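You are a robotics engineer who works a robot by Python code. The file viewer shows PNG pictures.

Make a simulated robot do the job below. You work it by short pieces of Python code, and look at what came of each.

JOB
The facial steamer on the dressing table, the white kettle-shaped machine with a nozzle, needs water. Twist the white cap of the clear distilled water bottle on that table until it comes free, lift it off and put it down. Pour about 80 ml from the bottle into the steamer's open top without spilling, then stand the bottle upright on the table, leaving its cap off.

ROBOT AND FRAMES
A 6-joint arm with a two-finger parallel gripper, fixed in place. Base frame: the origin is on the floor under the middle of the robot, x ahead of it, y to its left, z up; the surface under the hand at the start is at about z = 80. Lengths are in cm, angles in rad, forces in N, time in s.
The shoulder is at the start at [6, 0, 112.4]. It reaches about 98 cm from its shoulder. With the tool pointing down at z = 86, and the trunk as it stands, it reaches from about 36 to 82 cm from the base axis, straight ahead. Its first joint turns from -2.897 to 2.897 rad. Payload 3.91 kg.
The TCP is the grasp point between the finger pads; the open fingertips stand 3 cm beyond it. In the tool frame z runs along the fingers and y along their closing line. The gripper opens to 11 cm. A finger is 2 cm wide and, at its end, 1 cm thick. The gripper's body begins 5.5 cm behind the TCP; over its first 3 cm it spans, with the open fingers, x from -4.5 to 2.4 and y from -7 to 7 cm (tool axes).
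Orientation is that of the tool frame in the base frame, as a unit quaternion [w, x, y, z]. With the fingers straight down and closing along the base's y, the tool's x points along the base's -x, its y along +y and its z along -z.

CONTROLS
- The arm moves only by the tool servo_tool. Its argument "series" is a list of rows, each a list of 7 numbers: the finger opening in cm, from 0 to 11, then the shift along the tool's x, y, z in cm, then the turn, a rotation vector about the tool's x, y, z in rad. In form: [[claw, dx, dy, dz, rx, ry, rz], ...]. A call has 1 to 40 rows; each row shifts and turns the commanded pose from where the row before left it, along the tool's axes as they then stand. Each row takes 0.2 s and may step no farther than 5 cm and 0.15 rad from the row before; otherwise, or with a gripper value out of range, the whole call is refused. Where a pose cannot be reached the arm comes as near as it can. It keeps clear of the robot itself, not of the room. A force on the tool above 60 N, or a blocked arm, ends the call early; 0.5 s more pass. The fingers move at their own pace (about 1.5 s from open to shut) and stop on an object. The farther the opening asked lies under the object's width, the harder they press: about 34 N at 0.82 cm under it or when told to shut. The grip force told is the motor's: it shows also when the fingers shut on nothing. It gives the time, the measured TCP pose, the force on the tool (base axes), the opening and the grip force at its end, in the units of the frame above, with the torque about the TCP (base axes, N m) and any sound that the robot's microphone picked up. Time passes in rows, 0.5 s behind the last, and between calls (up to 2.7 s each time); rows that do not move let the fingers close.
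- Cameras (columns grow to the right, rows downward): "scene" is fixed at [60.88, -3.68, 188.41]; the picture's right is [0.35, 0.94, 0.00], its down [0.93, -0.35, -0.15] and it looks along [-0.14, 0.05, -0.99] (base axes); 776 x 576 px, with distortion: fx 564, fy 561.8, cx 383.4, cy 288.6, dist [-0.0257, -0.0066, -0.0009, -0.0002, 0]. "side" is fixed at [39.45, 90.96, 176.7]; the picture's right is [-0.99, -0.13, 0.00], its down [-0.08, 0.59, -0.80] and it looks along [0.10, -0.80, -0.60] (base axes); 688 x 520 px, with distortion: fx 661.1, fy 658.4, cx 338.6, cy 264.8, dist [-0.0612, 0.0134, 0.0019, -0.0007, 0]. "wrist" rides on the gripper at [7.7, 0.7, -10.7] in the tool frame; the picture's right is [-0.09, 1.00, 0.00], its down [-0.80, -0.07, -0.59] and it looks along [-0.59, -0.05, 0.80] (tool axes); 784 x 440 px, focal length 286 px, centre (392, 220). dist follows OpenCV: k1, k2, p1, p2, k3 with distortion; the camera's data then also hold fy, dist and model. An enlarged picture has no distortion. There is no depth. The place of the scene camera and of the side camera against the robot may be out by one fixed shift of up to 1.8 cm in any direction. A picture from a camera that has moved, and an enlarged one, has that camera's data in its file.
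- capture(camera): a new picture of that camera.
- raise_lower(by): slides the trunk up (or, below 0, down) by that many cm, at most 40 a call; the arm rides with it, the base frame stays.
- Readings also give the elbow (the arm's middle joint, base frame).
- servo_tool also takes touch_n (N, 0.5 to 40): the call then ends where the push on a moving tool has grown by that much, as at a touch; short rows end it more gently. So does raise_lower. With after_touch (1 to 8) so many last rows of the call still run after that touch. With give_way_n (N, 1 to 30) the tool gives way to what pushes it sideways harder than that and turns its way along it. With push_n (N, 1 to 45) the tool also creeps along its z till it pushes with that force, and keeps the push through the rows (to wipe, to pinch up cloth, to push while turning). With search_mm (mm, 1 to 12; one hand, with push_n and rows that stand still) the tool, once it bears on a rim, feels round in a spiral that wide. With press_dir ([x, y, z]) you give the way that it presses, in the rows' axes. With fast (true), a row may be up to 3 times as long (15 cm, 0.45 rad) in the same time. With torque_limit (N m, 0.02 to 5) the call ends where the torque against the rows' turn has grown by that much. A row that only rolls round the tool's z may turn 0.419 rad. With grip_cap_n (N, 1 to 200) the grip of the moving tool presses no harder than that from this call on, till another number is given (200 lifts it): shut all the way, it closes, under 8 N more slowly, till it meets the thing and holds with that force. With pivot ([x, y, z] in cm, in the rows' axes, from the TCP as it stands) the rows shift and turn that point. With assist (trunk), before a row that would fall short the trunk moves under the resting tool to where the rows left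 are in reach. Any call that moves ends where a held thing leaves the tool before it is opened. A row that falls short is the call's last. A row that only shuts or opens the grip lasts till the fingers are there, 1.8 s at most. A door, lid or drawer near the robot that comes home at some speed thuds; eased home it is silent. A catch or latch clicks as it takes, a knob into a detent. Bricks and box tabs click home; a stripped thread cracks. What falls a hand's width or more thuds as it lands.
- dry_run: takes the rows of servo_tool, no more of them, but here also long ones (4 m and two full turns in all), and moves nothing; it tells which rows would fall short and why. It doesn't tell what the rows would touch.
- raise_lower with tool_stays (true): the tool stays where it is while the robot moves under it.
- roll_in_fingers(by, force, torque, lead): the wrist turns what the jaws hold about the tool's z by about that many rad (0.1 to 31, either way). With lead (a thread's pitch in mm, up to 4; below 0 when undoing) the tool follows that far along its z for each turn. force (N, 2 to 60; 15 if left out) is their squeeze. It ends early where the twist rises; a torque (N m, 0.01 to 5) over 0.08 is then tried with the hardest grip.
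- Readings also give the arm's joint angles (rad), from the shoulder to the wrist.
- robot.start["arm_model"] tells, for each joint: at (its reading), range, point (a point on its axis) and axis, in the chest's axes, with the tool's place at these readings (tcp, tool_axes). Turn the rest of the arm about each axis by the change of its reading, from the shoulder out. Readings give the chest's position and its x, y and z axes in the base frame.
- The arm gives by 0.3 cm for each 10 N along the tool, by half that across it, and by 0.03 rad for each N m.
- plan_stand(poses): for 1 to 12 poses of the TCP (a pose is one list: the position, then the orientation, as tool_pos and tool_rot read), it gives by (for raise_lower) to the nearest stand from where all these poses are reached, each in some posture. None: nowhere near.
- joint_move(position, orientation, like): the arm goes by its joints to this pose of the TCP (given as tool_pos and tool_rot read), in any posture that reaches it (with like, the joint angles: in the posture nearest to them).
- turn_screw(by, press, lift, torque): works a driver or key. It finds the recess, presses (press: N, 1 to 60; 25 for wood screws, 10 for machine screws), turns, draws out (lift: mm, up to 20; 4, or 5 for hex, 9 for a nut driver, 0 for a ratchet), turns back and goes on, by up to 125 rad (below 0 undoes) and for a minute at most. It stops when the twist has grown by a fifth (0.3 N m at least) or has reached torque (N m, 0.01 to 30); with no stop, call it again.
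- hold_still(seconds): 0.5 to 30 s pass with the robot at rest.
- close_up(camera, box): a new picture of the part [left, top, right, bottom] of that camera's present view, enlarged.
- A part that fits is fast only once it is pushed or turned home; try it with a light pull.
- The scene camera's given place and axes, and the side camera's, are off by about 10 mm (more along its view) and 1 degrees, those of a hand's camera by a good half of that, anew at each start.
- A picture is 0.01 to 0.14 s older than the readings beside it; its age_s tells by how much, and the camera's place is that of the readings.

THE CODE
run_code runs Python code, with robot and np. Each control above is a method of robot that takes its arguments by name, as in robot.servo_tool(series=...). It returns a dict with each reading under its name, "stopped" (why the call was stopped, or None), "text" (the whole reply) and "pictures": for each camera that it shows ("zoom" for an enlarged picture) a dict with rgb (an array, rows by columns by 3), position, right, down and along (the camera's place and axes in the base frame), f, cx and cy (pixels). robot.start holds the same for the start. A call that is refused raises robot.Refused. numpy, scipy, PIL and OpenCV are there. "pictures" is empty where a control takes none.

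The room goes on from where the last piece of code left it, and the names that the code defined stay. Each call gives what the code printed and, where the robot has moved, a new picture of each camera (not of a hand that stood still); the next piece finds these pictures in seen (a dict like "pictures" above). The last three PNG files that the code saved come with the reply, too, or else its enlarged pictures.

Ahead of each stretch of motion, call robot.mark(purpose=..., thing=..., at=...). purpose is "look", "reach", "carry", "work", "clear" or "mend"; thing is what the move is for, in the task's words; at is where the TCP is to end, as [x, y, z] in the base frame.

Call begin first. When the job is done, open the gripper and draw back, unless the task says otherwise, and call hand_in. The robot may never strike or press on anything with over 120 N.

Request:
begin()

```text
The code runs in /workdir/runs/start0.
clock: 0.0
tool_pos: [38.89, 23.06, 129.3]
tool_rot: [0.0, 0.0, 1.0, 0.0]
wrist_force: [-0.2, -0.3, 1.1]
torque: [-0.02, 0.0, 0.03]
opening: 10.98
gripper_force: 0.1
joint angles: [-0.611, -0.019, 0.0, 1.765, 0.0, 1.395, 0.611]
elbow: [8.3, 1.79, 152.36]
trunk travel left (down, up): [-54.9, 6.1]
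chest position: [0.04, -0.06, 112.41]
chest axes: [[1.0, 0.0, 0.0], [0.0, 1.0, 0.0], [0.0, 0.0, 1.0]]
at 0 s; pictures: scene, wrist, side
```

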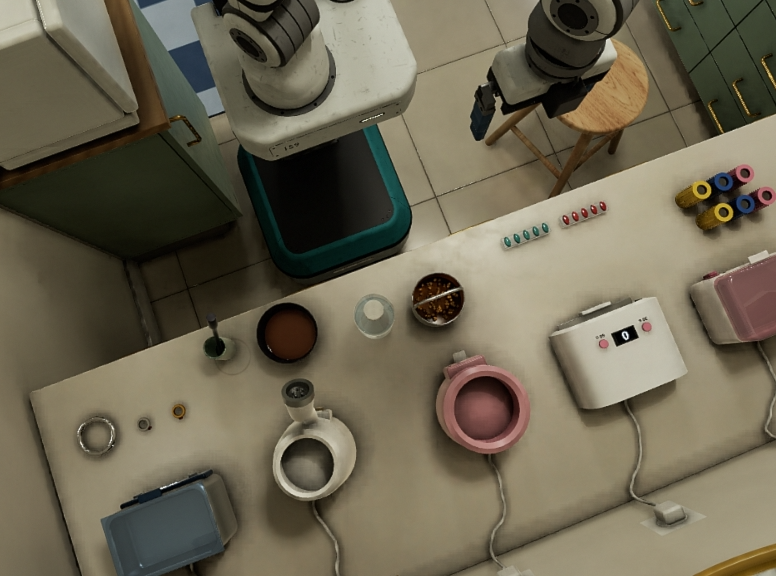

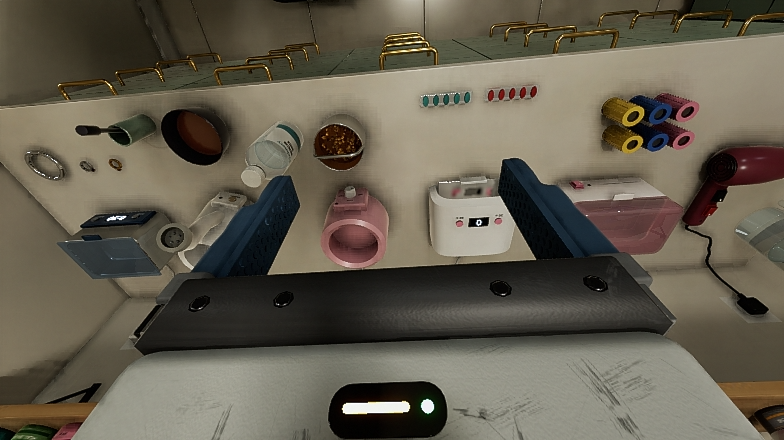

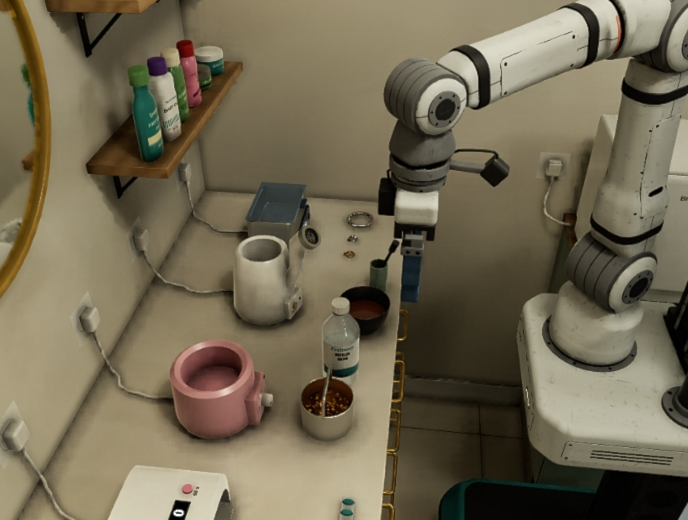

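```python
import numpy as np, cv2, json
from PIL import Image
st=robot.start
print(st.keys())
print(st['arm_model'])
for k,p in st['pictures'].items():
    print(k,{a:b for a,b in p.items() if a!='rgb'})
def save(p,n): Image.fromarray(np.asarray(p['rgb']).astype(np.uint8)).save(n)
z1=robot.close_up(camera='scene',box=[250,260,490,510])['pictures']['zoom']
z2=robot.close_up(camera='side',box=[210,200,420,450])['pictures']['zoom']
z3=robot.close_up(camera='wrist',box=[140,90,380,280])['pictures']['zoom']
for i,z in enumerate([z1,z2,z3]):
    print({a:b for a,b in z.items() if a!='rgb'},z['rgb'].shape); save(z,f'z{i}.png')
```

```text
dict_keys(['stopped', 'text', 'clock', 'tool_pos', 'tool_rot', 'wrist_force', 'torque', 'opening', 'gripper_force', 'joint angles', 'elbow', 'trunk travel left (down, up)', 'chest position', 'chest axes', 'pictures', 'arm_model'])
{'at': [-0.61139, -0.01833, 0.0, 1.7647, 0.0, 1.39522, 0.61121], 'range': [[-2.86234, 2.86234], [-1.46608, 2.05949], [0.0, 0.0], [0.03491, 2.56563], [-2.86234, 2.86234], [-2.00713, 2.00713], [-3.00197, 3.00197]], 'point': [[6.0, 0.0, -15.98], [6.0, 0.0, 0.02], [5.81, -0.13, 12.01], [8.49, 1.74, 40.08], [18.57, 8.81, 41.73], [38.86, 23.03, 37.34], [38.86, 23.03, 30.34]], 'axis': [[0.0, 0.0, -1.0], [-0.574, 0.8189, 0.0], [0.0, 0.0, 0.0], [-0.574, 0.8189, 0.0], [0.8063, 0.5651, -0.1746], [-0.574, 0.8189, 0.0], [0.0001, 0.0, -1.0]], 'slides': [False, False, False, False, False, False, False], 'tcp': [38.86, 23.03, 16.84], 'tool_axes': [[-1.0, -0.0001, -0.0001], [-0.0001, 1.0, 0.0], [0.0001, 0.0, -1.0]]}
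scene {'position': array([ 60.88,  -3.68, 188.41]), 'right': array([0.3517, 0.9361, 0.    ]), 'down': array([ 0.926 , -0.3478, -0.147 ]), 'along': array([-0.1376,  0.0517, -0.9891]), 'f': 564.0, 'cx': 383.4, 'cy': 288.6, 'fy': 561.8, 'dist': array([-0.0257, -0.0066, -0.0009, -0.0002,  0.    ]), 'model': 'radial', 'age_s': 0.094}
wrist {'position': array([ 31.19,  23.78, 139.99]), 'right': array([ 8.660e-02,  9.962e-01, -4.000e-04]), 'down': array([ 0.8016, -0.0694,  0.5938]), 'along': array([ 0.5916, -0.0517, -0.8046]), 'f': 286.3, 'cx': 392.0, 'cy': 220.0, 'age_s': 0.106}
side {'position': array([ 39.45,  90.96, 176.7 ]), 'right': array([-0.9916, -0.1294,  0.    ]), 'down': array([-0.0773,  0.5925, -0.8018]), 'along': array([ 0.1037, -0.7951, -0.5976]), 'f': 661.1, 'cx': 338.6, 'cy': 264.8, 'fy': 658.4, 'dist': array([-0.0612,  0.0134,  0.0019, -0.0007,  0.    ]), 'model': 'radial', 'age_s': 0.116}
{'position': array([ 60.88,  -3.68, 188.41]), 'right': array([0.3517, 0.9361, 0.    ]), 'down': array([ 0.926 , -0.3478, -0.147 ]), 'along': array([-0.1376,  0.0517, -0.9891]), 'f': 1289.1, 'cx': 418.8, 'cy': 65.6, 'age_s': 0.094} (577, 776, 3)
{'position': array([ 39.45,  90.96, 176.7 ]), 'right': array([-0.9916, -0.1294,  0.    ]), 'down': array([-0.0773,  0.5925, -0.8018]), 'along': array([ 0.1037, -0.7951, -0.5976]), 'f': 1352.6, 'cx': 392.4, 'cy': 133.6, 'age_s': 0.116} (516, 688, 3)
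{'position': array([ 31.19,  23.78, 139.99]), 'right': array([ 8.660e-02,  9.962e-01, -4.000e-04]), 'down': array([ 0.8016, -0.0694,  0.5938]), 'along': array([ 0.5916, -0.0517, -0.8046]), 'f': 663.0, 'cx': 697.7, 'cy': 301.1, 'age_s': 0.106} (440, 784, 3)
at 0 s; pictures: z0.png, z1.png, z2.png
```

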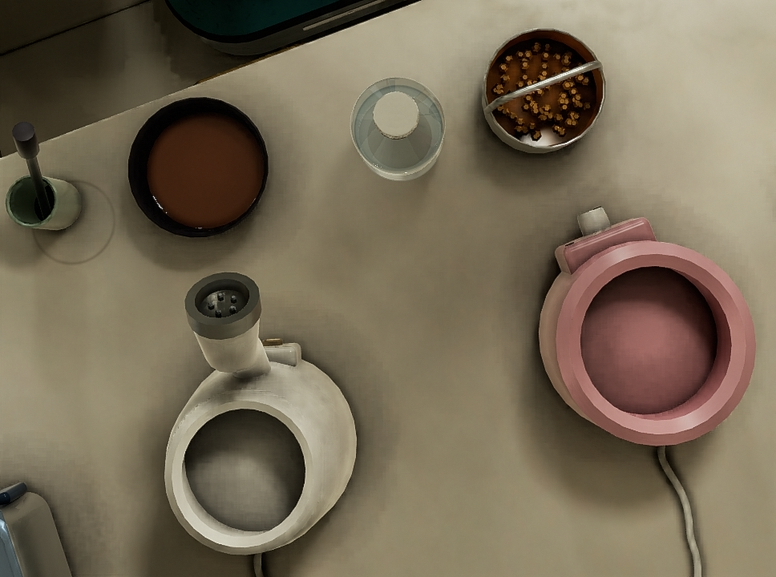

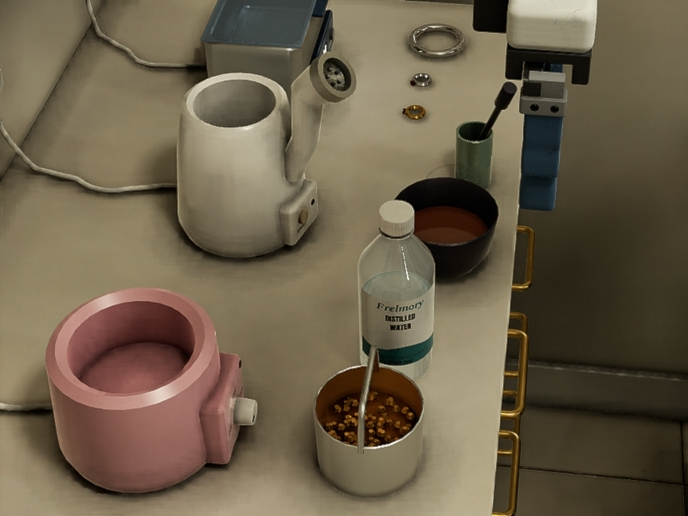

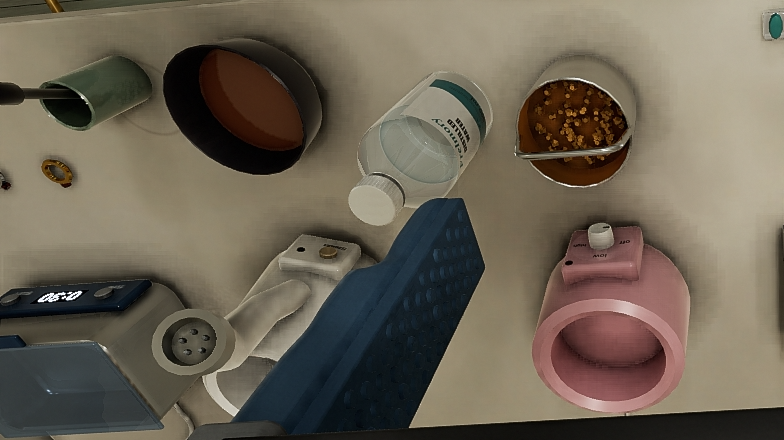

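```python
def zoom(cam,box,n):
    z=robot.close_up(camera=cam,box=box)['pictures']['zoom']; save(z,n); return z
zs=zoom('scene',[309,268,439,364],'z0.png')
zd=zoom('side',[280,290,410,390],'z1.png')
zw=zoom('wrist',[200,112,340,194],'z2.png')
for z in (zs,zd,zw): print({a:b for a,b in z.items() if a!='rgb'},z['rgb'].shape)
```

```text
{'position': array([ 60.88,  -3.68, 188.41]), 'right': array([0.3517, 0.9361, 0.    ]), 'down': array([ 0.926 , -0.3478, -0.147 ]), 'along': array([-0.1376,  0.0517, -0.9891]), 'f': 3364.8, 'cx': 443.9, 'cy': 124.2, 'age_s': 0.094} (577, 776, 3)
{'position': array([ 39.45,  90.96, 176.7 ]), 'right': array([-0.9916, -0.1294,  0.    ]), 'down': array([-0.0773,  0.5925, -0.8018]), 'along': array([ 0.1037, -0.7951, -0.5976]), 'f': 3388.8, 'cx': 310.7, 'cy': -129.9, 'age_s': 0.116} (516, 688, 3)
{'position': array([ 31.19,  23.78, 139.99]), 'right': array([ 8.660e-02,  9.962e-01, -4.000e-04]), 'down': array([ 0.8016, -0.0694,  0.5938]), 'along': array([ 0.5916, -0.0517, -0.8046]), 'f': 1536.3, 'cx': 1046.6, 'cy': 579.5, 'age_s': 0.106} (440, 784, 3)
at 0 s; pictures: z0.png, z1.png, z2.png
```

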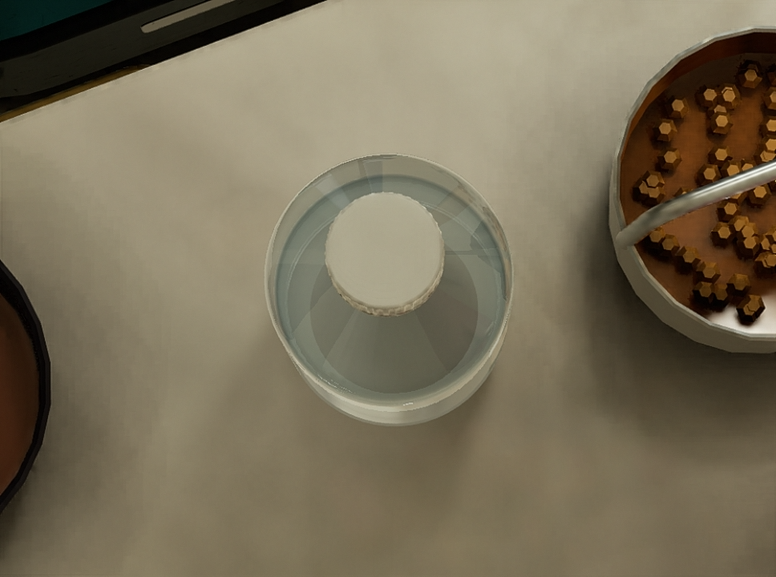

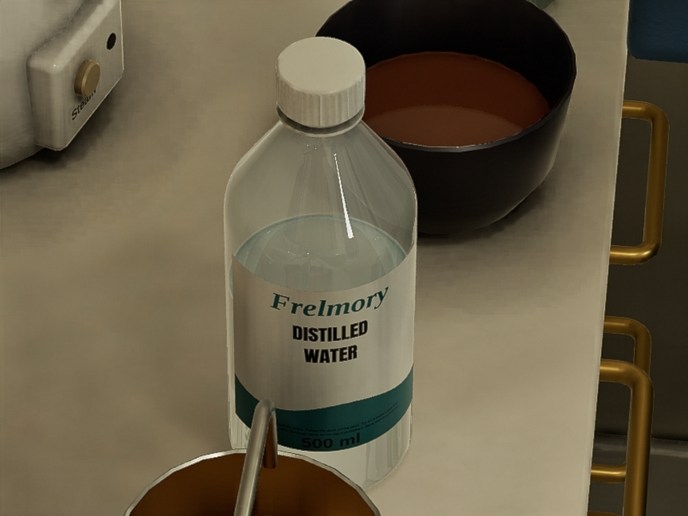

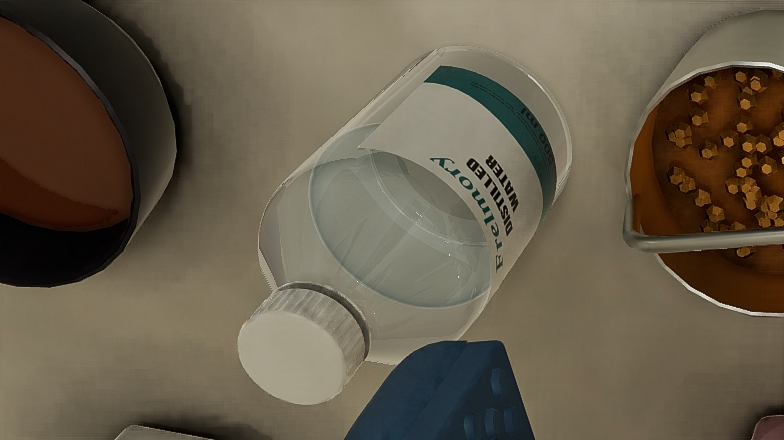

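```python
def ray(p,u,v):
    x=(u-p['cx'])/p['f']; y=(v-p['cy'])/p.get('fy',p['f'])
    if 'dist' in p:
        K=np.array([[p['f'],0,p['cx']],[0,p['fy'],p['cy']],[0,0,1]])
        x,y=cv2.undistortPoints(np.array([[[u,v]]],float),K,np.array(p['dist']))[0,0]
    d=np.array(p['along'])+x*np.array(p['right'])+y*np.array(p['down'])
    return np.array(p['position'],float),d/np.linalg.norm(d)
def tri(rs):
    A=np.zeros((3,3));b=np.zeros(3)
    for o,d in rs:
        M=np.eye(3)-np.outer(d,d);A+=M;b+=M@o
    P=np.linalg.solve(A,b)
    return P,[float(np.linalg.norm(np.cross(P-o,d))) for o,d in rs]
def atz(p,u,v,z):
    o,d=ray(p,u,v);return o+d*(z-o[2])/d[2]
def proj(p,P):
    P=np.atleast_2d(P)-p['position']
    z=P@p['along'];x=P@p['right']/z;y=P@p['down']/z
    if 'dist' in p:
        k1,k2,p1,p2,k3=p['dist'];r2=x*x+y*y;s=1+k1*r2+k2*r2*r2
        x,y=x*s+2*p1*x*y+p2*(r2+2*x*x),y*s+p1*(r2+2*y*y)+2*p2*x*y
    return np.c_[p['cx']+p['f']*x,p['cy']+p.get('fy',p['f'])*y]
np.set_printoptions(precision=3,suppress=True,linewidth=150)
a,b,c=ray(zs,385,250),ray(zd,321,64),ray(zw,293,358)
print(tri([a,b,c]),tri([a,b]),tri([a,c]),tri([b,c]))
ss=zoom('scene',[235,372,405,508],'z0.png')
sd=zoom('side',[200,210,350,330],'z1.png')
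sw=zoom('wrist',[130,180,290,280],'z2.png')
for z in (ss,sd,sw): print({a:b for a,b in z.items() if a in('f','cx','cy')},z['rgb'].shape)
```

```text
(array([51.197, -1.373, 98.521]), [0.342299397137823, 0.14307101537636568, 0.4627963047836502]) (array([51.083, -1.648, 98.475]), [0.07253938226863466, 0.07253938226863746]) (array([51.266, -1.389, 98.229]), [0.3880406974524768, 0.38804069745246617]) (array([50.969, -0.397, 99.472]), [0.04271839844079872, 0.04271839844080453])
{'f': 2357.3, 'cx': 654.7, 'cy': -350.3} (577, 776, 3)
{'f': 2821.6, 'cx': 616.2, 'cy': 235.8} (516, 688, 3)
{'f': 1259.8, 'cx': 1192.8, 'cy': 176.0} (440, 784, 3)
at 0 s; pictures: z0.png, z1.png, z2.png
```

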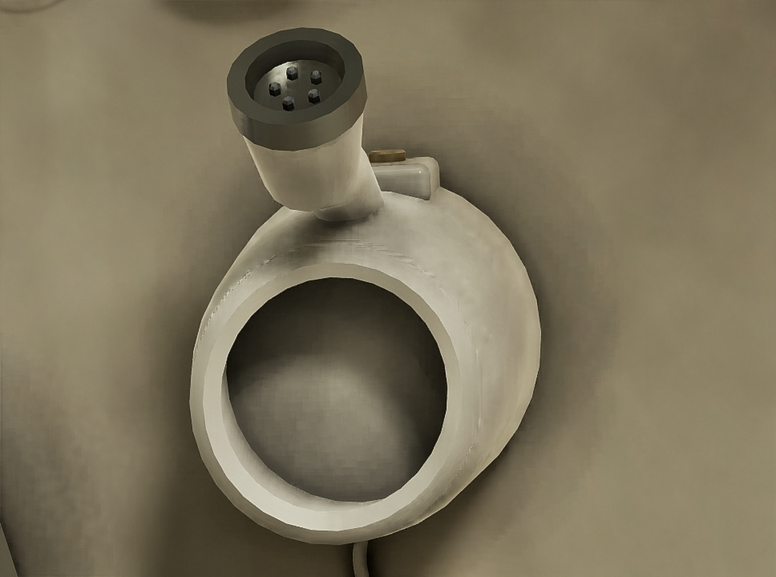

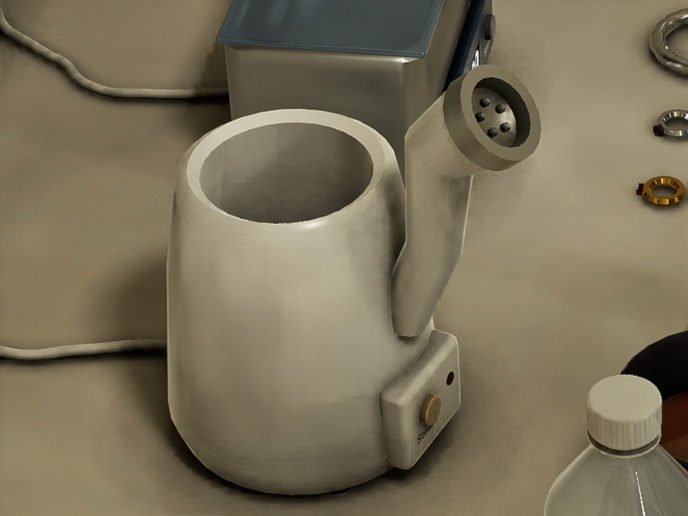

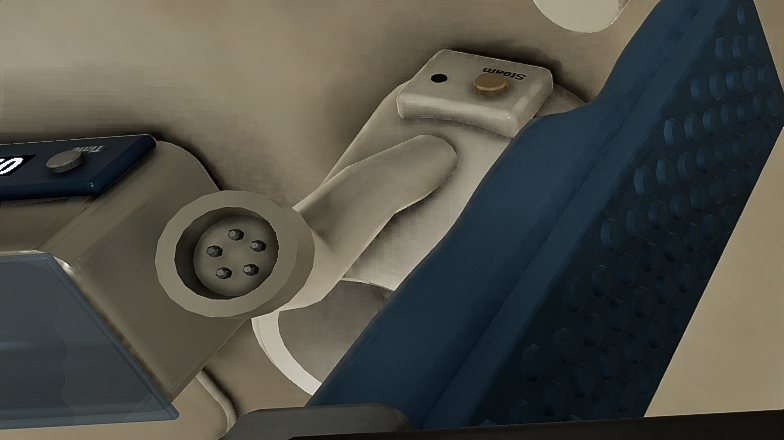

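```python
print('rim',tri([ray(ss,331,396),ray(sd,287,168)]))
print('nozzle',tri([ray(ss,297,88),ray(sd,493,116),ray(sw,236,254)]))
print('button',tri([ray(sd,431,410),ray(sw,491,82)]),tri([ray(sd,449,379),ray(sw,439,78)]))
P,_=tri([ray(ss,331,396),ray(sd,287,168)])
for u,v in [(331,263),(204,396),(458,390),(331,529),(222,396),(447,390),(331,278),(331,513)]:
    q=atz(ss,u,v,P[2]);print(q,np.linalg.norm(q-P))
print()
for u,v in [(287,109),(187,168),(386,165),(201,173),(373,170),(287,123),(287,223)]:
    q=atz(sd,u,v,P[2]);print(q,np.linalg.norm(q-P))
A1=zoom('scene',[490,180,620,276],'z0.png')
A2=zoom('scene',[60,380,210,480],'z1.png')
A3=zoom('side',[320,200,440,310],'z2.png')
for z in (A1,A2,A3): print({a:b for a,b in z.items() if a in('f','cx','cy')},z['rgb'].shape)
```

```text
rim (array([ 70.488, -20.438,  95.583]), [0.006360279524316756, 0.006360279524298434])
nozzle (array([ 59.412, -16.643, 102.146]), [0.22849081472490945, 0.13658637753559832, 0.35296403526978487])
button (array([ 62.649, -15.325,  84.916]), [0.08146546908835126, 0.0814654690883721]) (array([ 62.206, -17.925,  84.859]), [0.07179352417411429, 0.07179352417412536])
[ 65.852 -18.799  95.583] 4.918028468312314
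[ 68.796 -24.957  95.583] 4.825418555078246
[ 71.986 -15.842  95.583] 4.834430598555717
[ 75.064 -22.049  95.583] 4.8506150690251
[ 69.037 -24.317  95.583] 4.141008989913409
[ 71.839 -16.233  95.583] 4.4164821237398995
[ 66.379 -18.985  95.583] 4.358780287044453
[ 74.518 -21.856  95.583] 4.271811087255623

[ 71.642 -25.555  95.583] 5.244808369364143
[ 75.411 -19.796  95.583] 4.964550572457129
[ 65.652 -21.33   95.583] 4.917540812370635
[ 74.616 -19.468  95.583] 4.239780901625147
[ 66.209 -20.824  95.583] 4.296694031932323
[ 71.361 -24.314  95.583] 3.9720193542296762
[ 69.46  -15.931  95.583] 4.623505091425504
{'f': 3332.6, 'cx': -630.4, 'cy': 649.3} (577, 776, 3)
{'f': 2845.7, 'cx': 1653.5, 'cy': -435.9} (577, 776, 3)
{'f': 3080.5, 'cx': 150.4, 'cy': 304.1} (516, 688, 3)
at 0 s; pictures: z0.png, z1.png, z2.png
```

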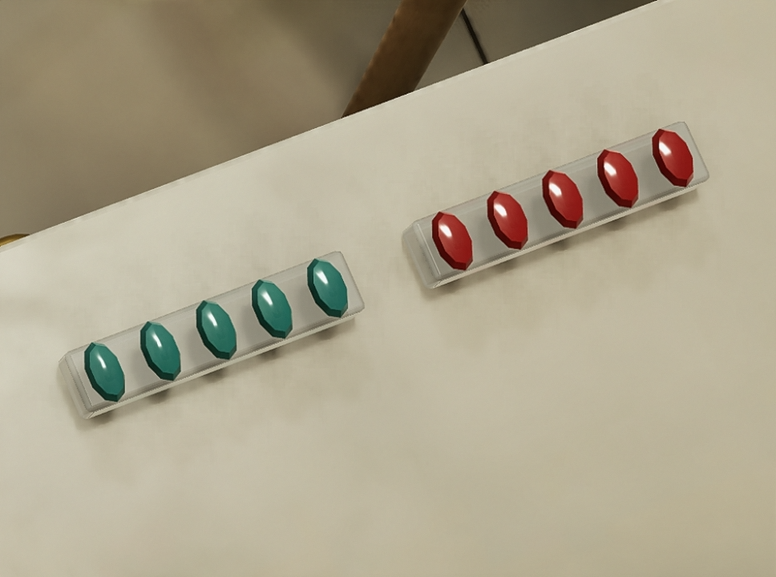

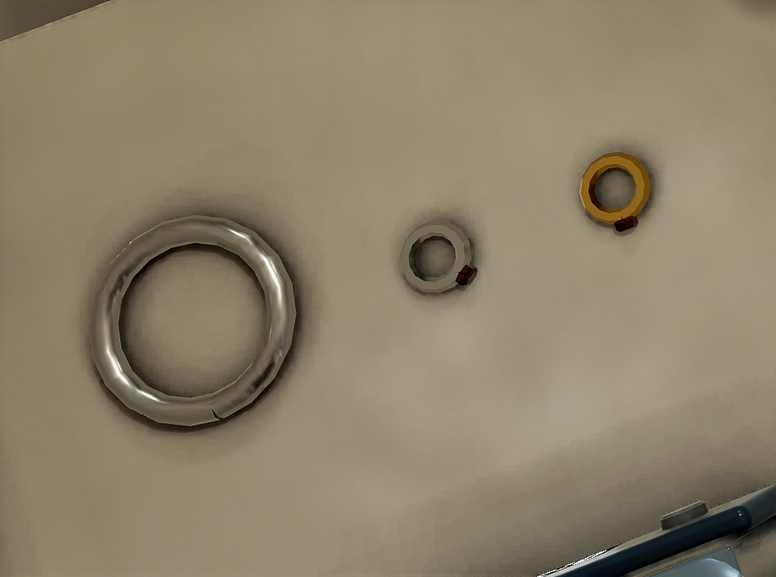

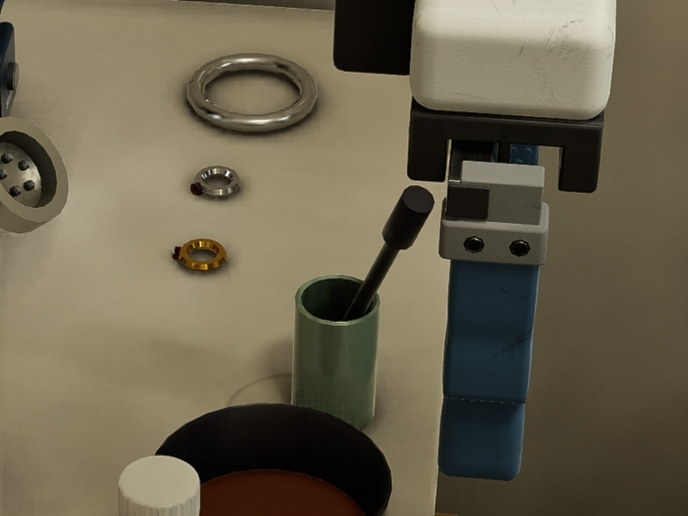

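```python
B1=zoom('wrist',[410,60,550,138],'z0.png')
B2=zoom('wrist',[10,110,160,194],'z1.png')
B3=zoom('scene',[440,60,570,156],'z2.png')
for z in (B1,B2,B3): print({a:b for a,b in z.items() if a in('f','cx','cy')},z['rgb'].shape)
```

```text
{'f': 1603.4, 'cx': -100.8, 'cy': 897.6} (440, 784, 3)
{'f': 1496.5, 'cx': 1996.6, 'cy': 575.4} (440, 784, 3)
{'f': 3330.5, 'cx': -334.3, 'cy': 1363.9} (577, 776, 3)
at 0 s; pictures: z0.png, z1.png, z2.png
```

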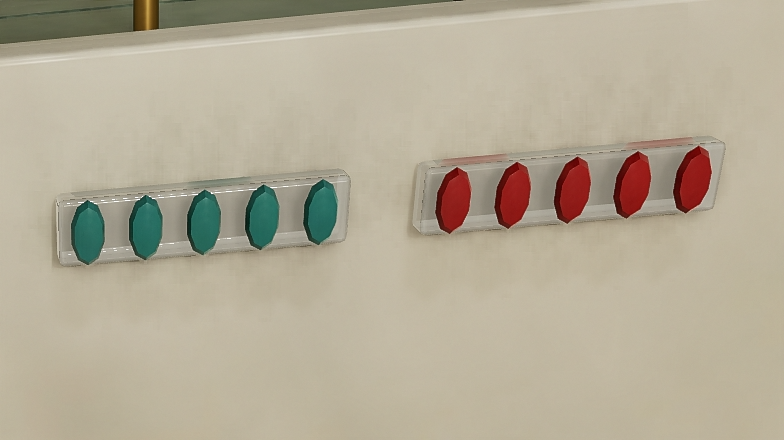

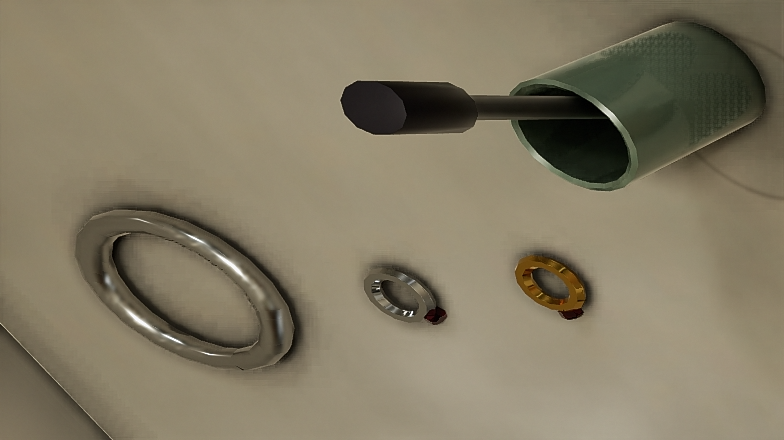

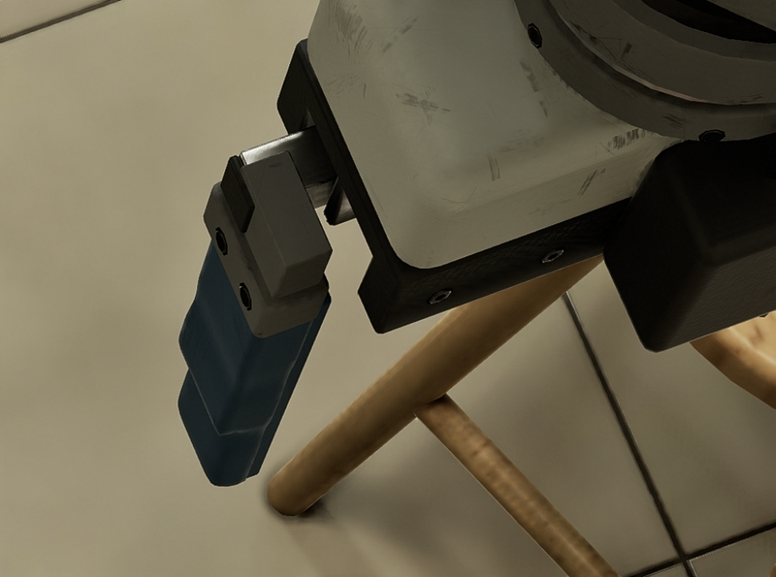

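```python
from scipy.spatial.transform import Rotation as Rot
from scipy.optimize import least_squares
T0=np.array(st['tool_pos'])
print(proj(A3,[T0+[dx,6.5,-3] for dx in(-1,0,1)]))
print(proj(B3,[T0+[dx,-6.5,-3] for dx in(-1,0,1)]))
print(proj(z3,[T0+[dx,-5.5,-3] for dx in(-1,0,1)]))
C1=zoom('wrist',[420,130,600,240],'z0.png')
print(proj(C1,[T0+[dx,5.5,-3] for dx in(-1,0,1)]))
C2=zoom('scene',[550,280,700,400],'z1.png')
C3=zoom('side',[150,380,370,520],'z2.png')
```

```text
[[521.581 466.454]
 [482.368 463.222]
 [443.258 459.998]]
[[216.755 389.855]
 [235.794 434.89 ]
 [254.914 480.114]]
[[454.575 200.277]
 [467.239 237.472]
 [478.994 271.998]]
[[335.742 119.759]
 [326.163 188.948]
 [317.297 252.993]]
at 0 s; pictures: z0.png, z1.png, z2.png
```

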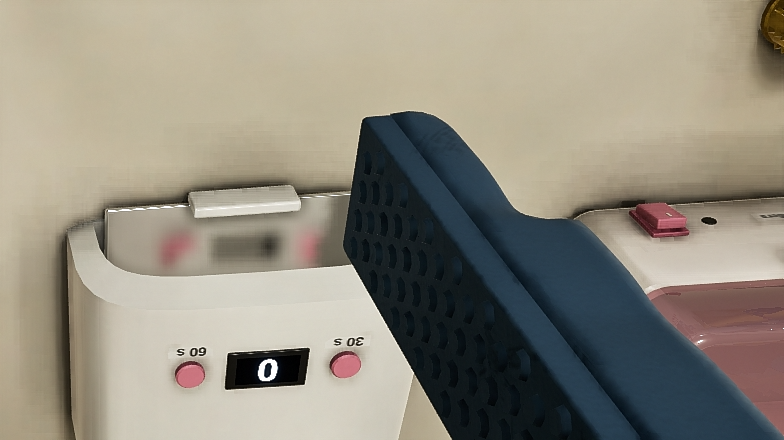

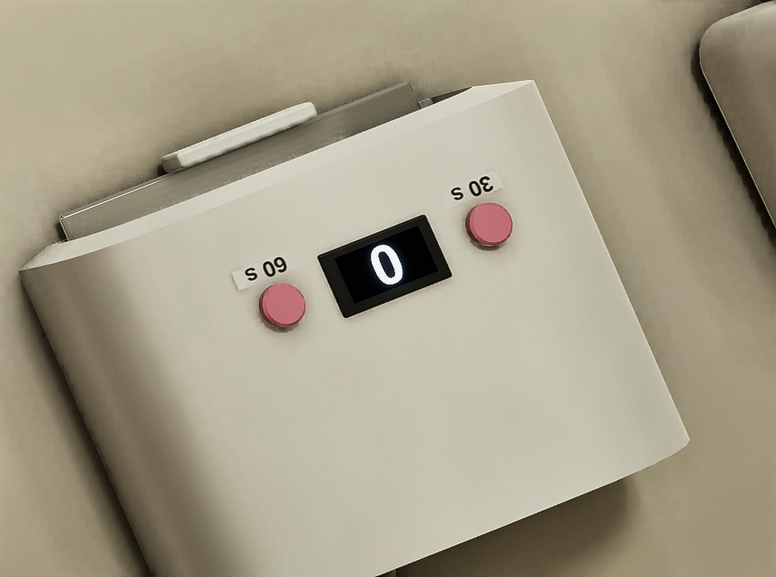

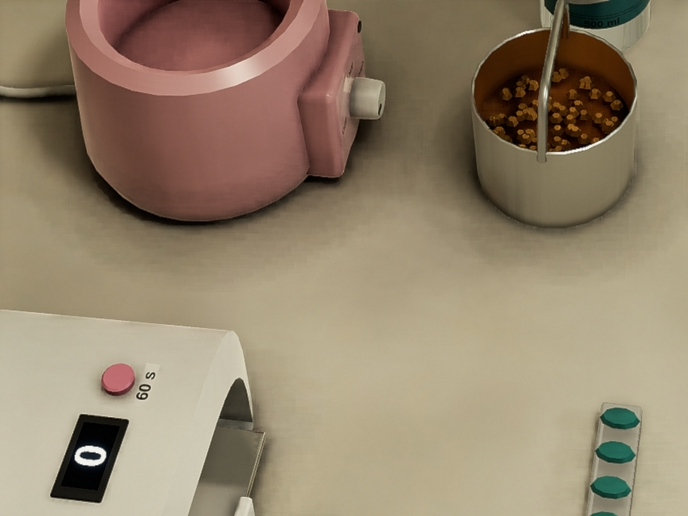

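```python
def Rq(q): return Rot.from_quat([q[1],q[2],q[3],q[0]]).as_matrix()
def qR(R):
    q=Rot.from_matrix(R).as_quat(); return [float(q[3]),float(q[0]),float(q[1]),float(q[2])]
R0=Rq(st['tool_rot'])
def tag(p,cam,R=None): p['cam']=cam; p['Rt']=R; return p
for p in (z1,zs,ss,A1,A2,B3,C2,st['pictures']['scene']): tag(p,'scene')
for p in (z2,zd,sd,A3,C3,st['pictures']['side']): tag(p,'side')
for p in (z3,zw,sw,B1,B2,C1,st['pictures']['wrist']): tag(p,'wrist',R0)
obs={
'cap':[(zs,385,250),(zd,321,64),(zw,293,358)],
'rim':[(ss,331,396),(sd,287,168)],
'noz':[(ss,297,77),(sd,501,111),(sw,226,254)],
'btn':[(sd,431,410),(sw,491,82)],
'led':[(sd,449,379),(sw,439,78)],
'g1':[(A1,104,372),(B1,88,233),(C3,619,418)],
'g3':[(A1,216,330),(B1,204,223),(C3,611,487)],
'r5':[(A1,673,157),(B1,693,180)],
'ringG':[(A2,615,188),(A3,203,253),(B2,547,283)],
'ringS':[(A2,436,258),(A3,218,180),(B2,398,294)],
'ringB':[(A2,193,320),(A3,252,92),(B2,185,289)],
'b60':[(C1,189,375),(C2,283,305),(C3,118,378)],
'b30':[(C1,345,365),(C2,490,224)],
'zero':[(C1,267,371),(C2,386,265),(C3,90,456)],
'brush':[(z1,23,132),(A3,417,199),(B2,374,108)],
}
known=[(A3,T0+[0,6.5,-3],479,477,0.15),(B3,T0+[0,-6.5,-3],197,445,0.15),
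(z3,T0+[-1,-5.5,-3],463,199,.08),(z3,T0+[1,-5.5,-3],485,267,.08),(C1,T0+[-1,5.5,-3],362,118,.08),(C1,T0+[1,5.5,-3],344,247,.08)]
zknown={'ringG':(80.3,.5),'ringS':(80.3,.5)}
idx={'scene':0,'side':6,'wrist':12}
def corr(p,x):
    i=idx[p['cam']];dp=x[i:i+3];dr=x[i+3:i+6]
    if p['cam']=='wrist': dp=p['Rt']@dp;dr=p['Rt']@dr
    M=Rot.from_rotvec(dr).as_matrix();q=dict(p)
    q['position']=p['position']+dp
    for k in('right','down','along'):q[k]=M@p[k]
    return q
def BA():
    names=list(obs)
    x0=np.r_[np.zeros(18),np.concatenate([tri([ray(*o) for o in obs[n]])[0] for n in names])]
    def res(x):
        r=[x[0:3]/1.0,x[3:6]/.012,x[6:9]/1.0,x[9:12]/.012,x[12:15]/.4,x[15:18]/.007]
        for j,n in enumerate(names):
            P=x[18+3*j:21+3*j]
            for p,u,v in obs[n]:
                d=np.linalg.norm(P-p['position'])
                r.append((proj(corr(p,x),P)[0]-[u,v])/p['f']/0.0012)
            if n in zknown: r.append([(P[2]-zknown[n][0])/zknown[n][1]])
        for p,P,u,v,s in known:
            d=np.linalg.norm(P-p['position'])
            r.append((proj(corr(p,x),P)[0]-[u,v])/p['f']*d/s)
        return np.concatenate(r)
    s=least_squares(res,x0)
    C=np.linalg.inv(s.jac.T@s.jac);sg=np.sqrt(np.diag(C))
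    print('cost',2*s.cost,len(s.fun)-len(x0));print(s.x[:18].reshape(3,6))
    for j,n in enumerate(names): print(n,s.x[18+3*j:21+3*j],sg[18+3*j:21+3*j])
    return s.x[:18],{n:s.x[18+3*j:21+3*j] for j,n in enumerate(names)}
X,PT=BA()
```

```text
cost 7.281276511115793 49
[[-0.12   0.483  0.026  0.002 -0.002 -0.007]
 [-0.155 -0.362  0.855  0.007 -0.003 -0.001]
 [-0.15  -0.229  0.122  0.004  0.002 -0.001]]
cap [51.148 -0.884 99.133] [0.205 0.233 0.222]
rim [ 70.365 -19.698  96.148] [0.324 0.382 0.36 ]
noz [ 58.858 -15.862 103.173] [0.25  0.313 0.215]
btn [ 63.005 -16.081  84.254] [0.384 0.488 0.505]
led [ 62.572 -18.721  84.192] [0.392 0.521 0.522]
g1 [46.158 28.586 81.56 ] [0.247 0.193 0.398]
g3 [46.153 32.57  81.578] [0.25  0.191 0.406]
r5 [46.172 49.063 81.523] [0.287 0.314 0.656]
ringG [ 54.031 -41.578  80.473] [0.375 0.542 0.331]
ringS [ 54.043 -48.586  80.335] [0.397 0.593 0.343]
ringB [ 53.004 -57.552  80.442] [0.424 0.675 0.398]
b60 [70.242 34.803 89.791] [0.307 0.216 0.365]
b30 [70.269 43.215 89.758] [0.339 0.24  0.434]
zero [70.287 39.016 89.779] [0.313 0.219 0.377]
brush [ 42.406 -26.418  95.613] [0.265 0.392 0.26 ]
at 0 s; pictures: none, as the robot has not moved
```

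```python
def circ(c,r,z,n=90):
    t=np.linspace(0,2*np.pi,n);return np.c_[c[0]+r*np.cos(t),c[1]+r*np.sin(t),np.full(n,z)]
def overlay(p,curves,name,s=1.5):
    im=cv2.resize(np.asarray(p['rgb']).astype(np.uint8),None,fx=s,fy=s,interpolation=cv2.INTER_CUBIC)
    q=corr(p,X)
    cols=[(255,0,0),(0,255,0),(0,128,255),(255,255,0),(255,0,255),(0,255,255)]
    for i,c in enumerate(curves):
        uv=proj(q,c)*s
        for a in uv: cv2.circle(im,(int(round(a[0])),int(round(a[1]))),1,cols[i%6],-1)
    Image.fromarray(im).save(name)
cb=PT['cap'][:2]
cv=[circ(cb,1.58,99.1),circ(cb,1.58,97.5),circ(cb,3.47,93.0),circ(cb,3.47,80.6),circ(cb,3.3,89.5)]
overlay(zs,cv,'z0.png');overlay(zd,cv,'z1.png',2);overlay(zw,cv,'z2.png')
```

```text
at 0 s; pictures: z0.png, z1.png, z2.png
```

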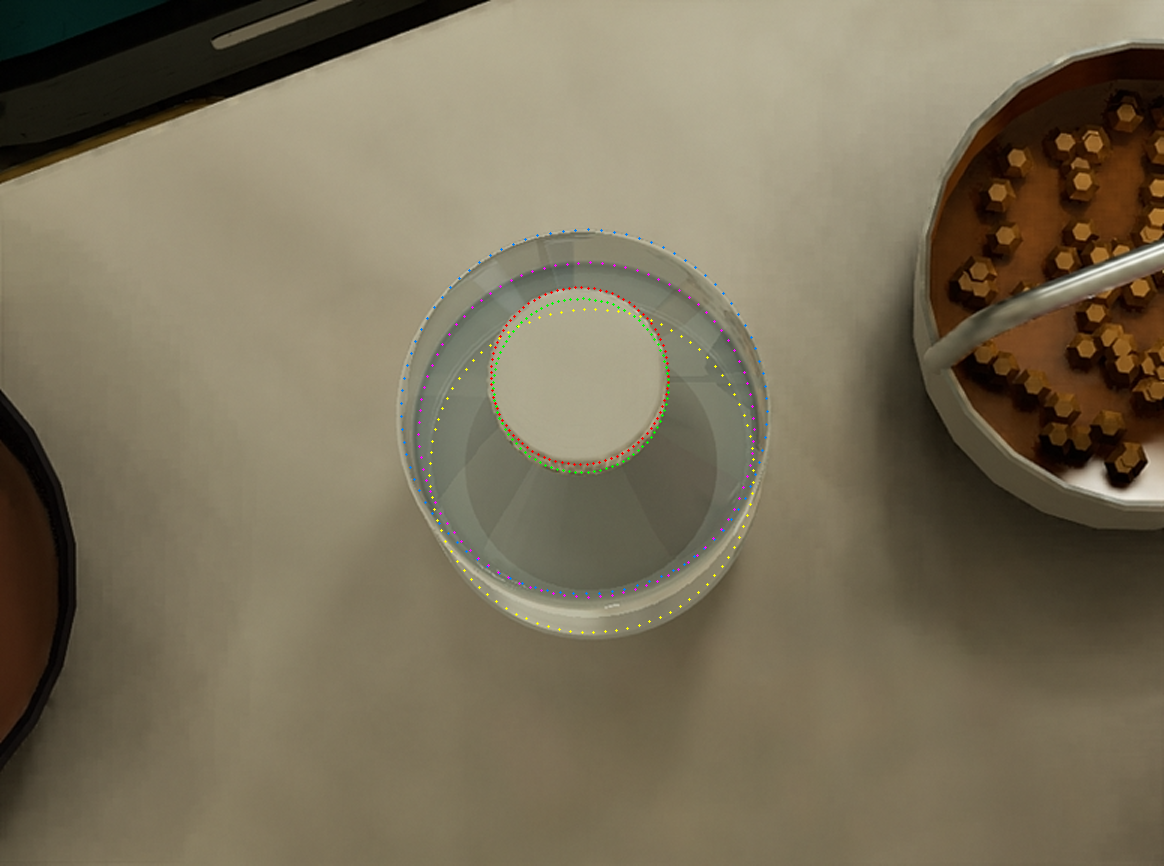

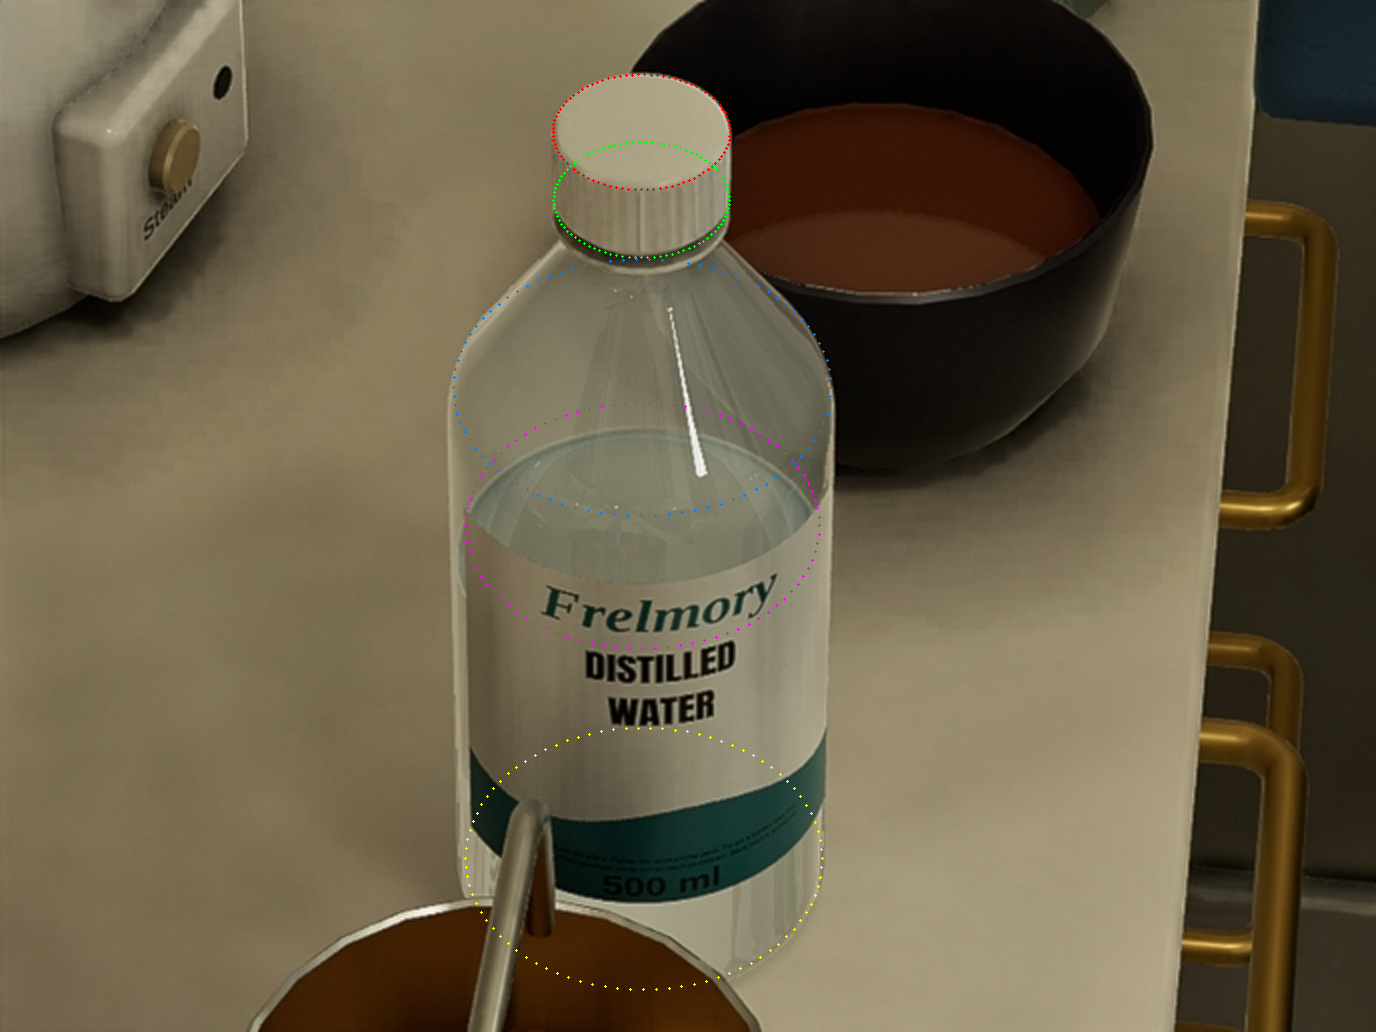

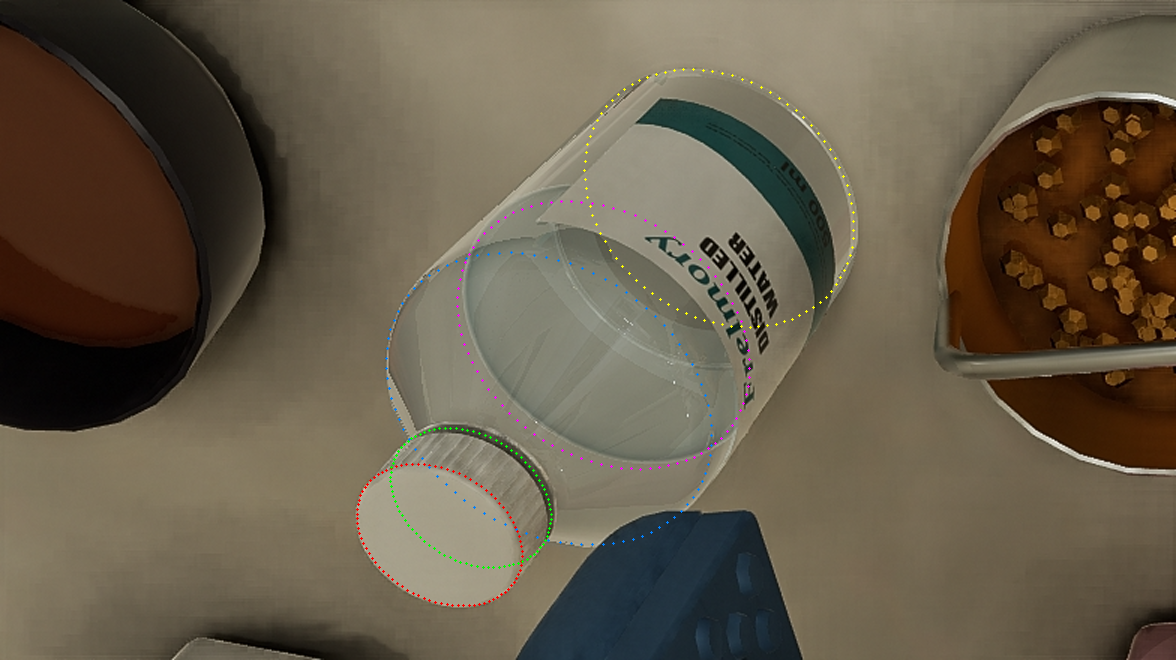

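```python
cv=[circ(cb,1.45,97.0),circ(cb,3.55,92.7),circ(cb,3.55,80.6),circ(cb,3.43,88.75)]
overlay(zd,cv,'z1.png',2);overlay(zw,cv,'z2.png',2)
S=corr(z1,X);D=corr(z2,X);W=corr(z3,X)
print('bowl rim',tri([ray(S,198,167),ray(D,446,212),ray(W,234,110)]))
print('pot rim',tri([ray(S,545,88),ray(D,370,406),ray(W,576,133)]))
print('pot handle', tri([ray(S,546,82),ray(D,368,385),ray(W,574,155)]))
print('pink rim',tri([ray(S,654,343),ray(D,132,345),ray(W,608,356)]))
print('cup',tri([ray(S,31,202),ray(D,474,132)]))
print('edge',atz(S,0,158,80.1),atz(S,415,0,80.1))
print('bowl r',atz(S,128,167,86)-atz(S,198,167,86),'pot r',atz(S,605,88,87)-atz(S,545,88,87),'pink r',atz(S,755,343,90)-atz(S,654,343,90))
print(robot.dry_run.__doc__)
```

```text
bowl rim (array([ 47.971, -16.855,  85.936]), [0.10206224002109289, 0.032954483801393854, 0.12936717802841508])
pot rim (array([52.018, 11.221, 86.736]), [0.09179114051074383, 0.09057744729835858, 0.1034820915143755])
pot handle (array([52.198, 11.302, 89.774]), [0.3782618848276714, 0.16517195062701656, 0.438691909820103])
pink rim (array([72.951, 10.99 , 91.326]), [0.05860855485493906, 0.14446016481857404, 0.17137677086985664])
cup (array([ 46.098, -29.782,  86.863]), [0.0371538423969193, 0.0371538423969211])
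edge [ 40.659 -32.824  80.1  ] [40.505  4.559 80.1  ]
bowl r [-1.988 -5.184  0.   ] pot r [1.705 4.448 0.   ] pink r [2.712 7.063 0.   ]
None
at 0 s; pictures: z1.png, z2.png
```

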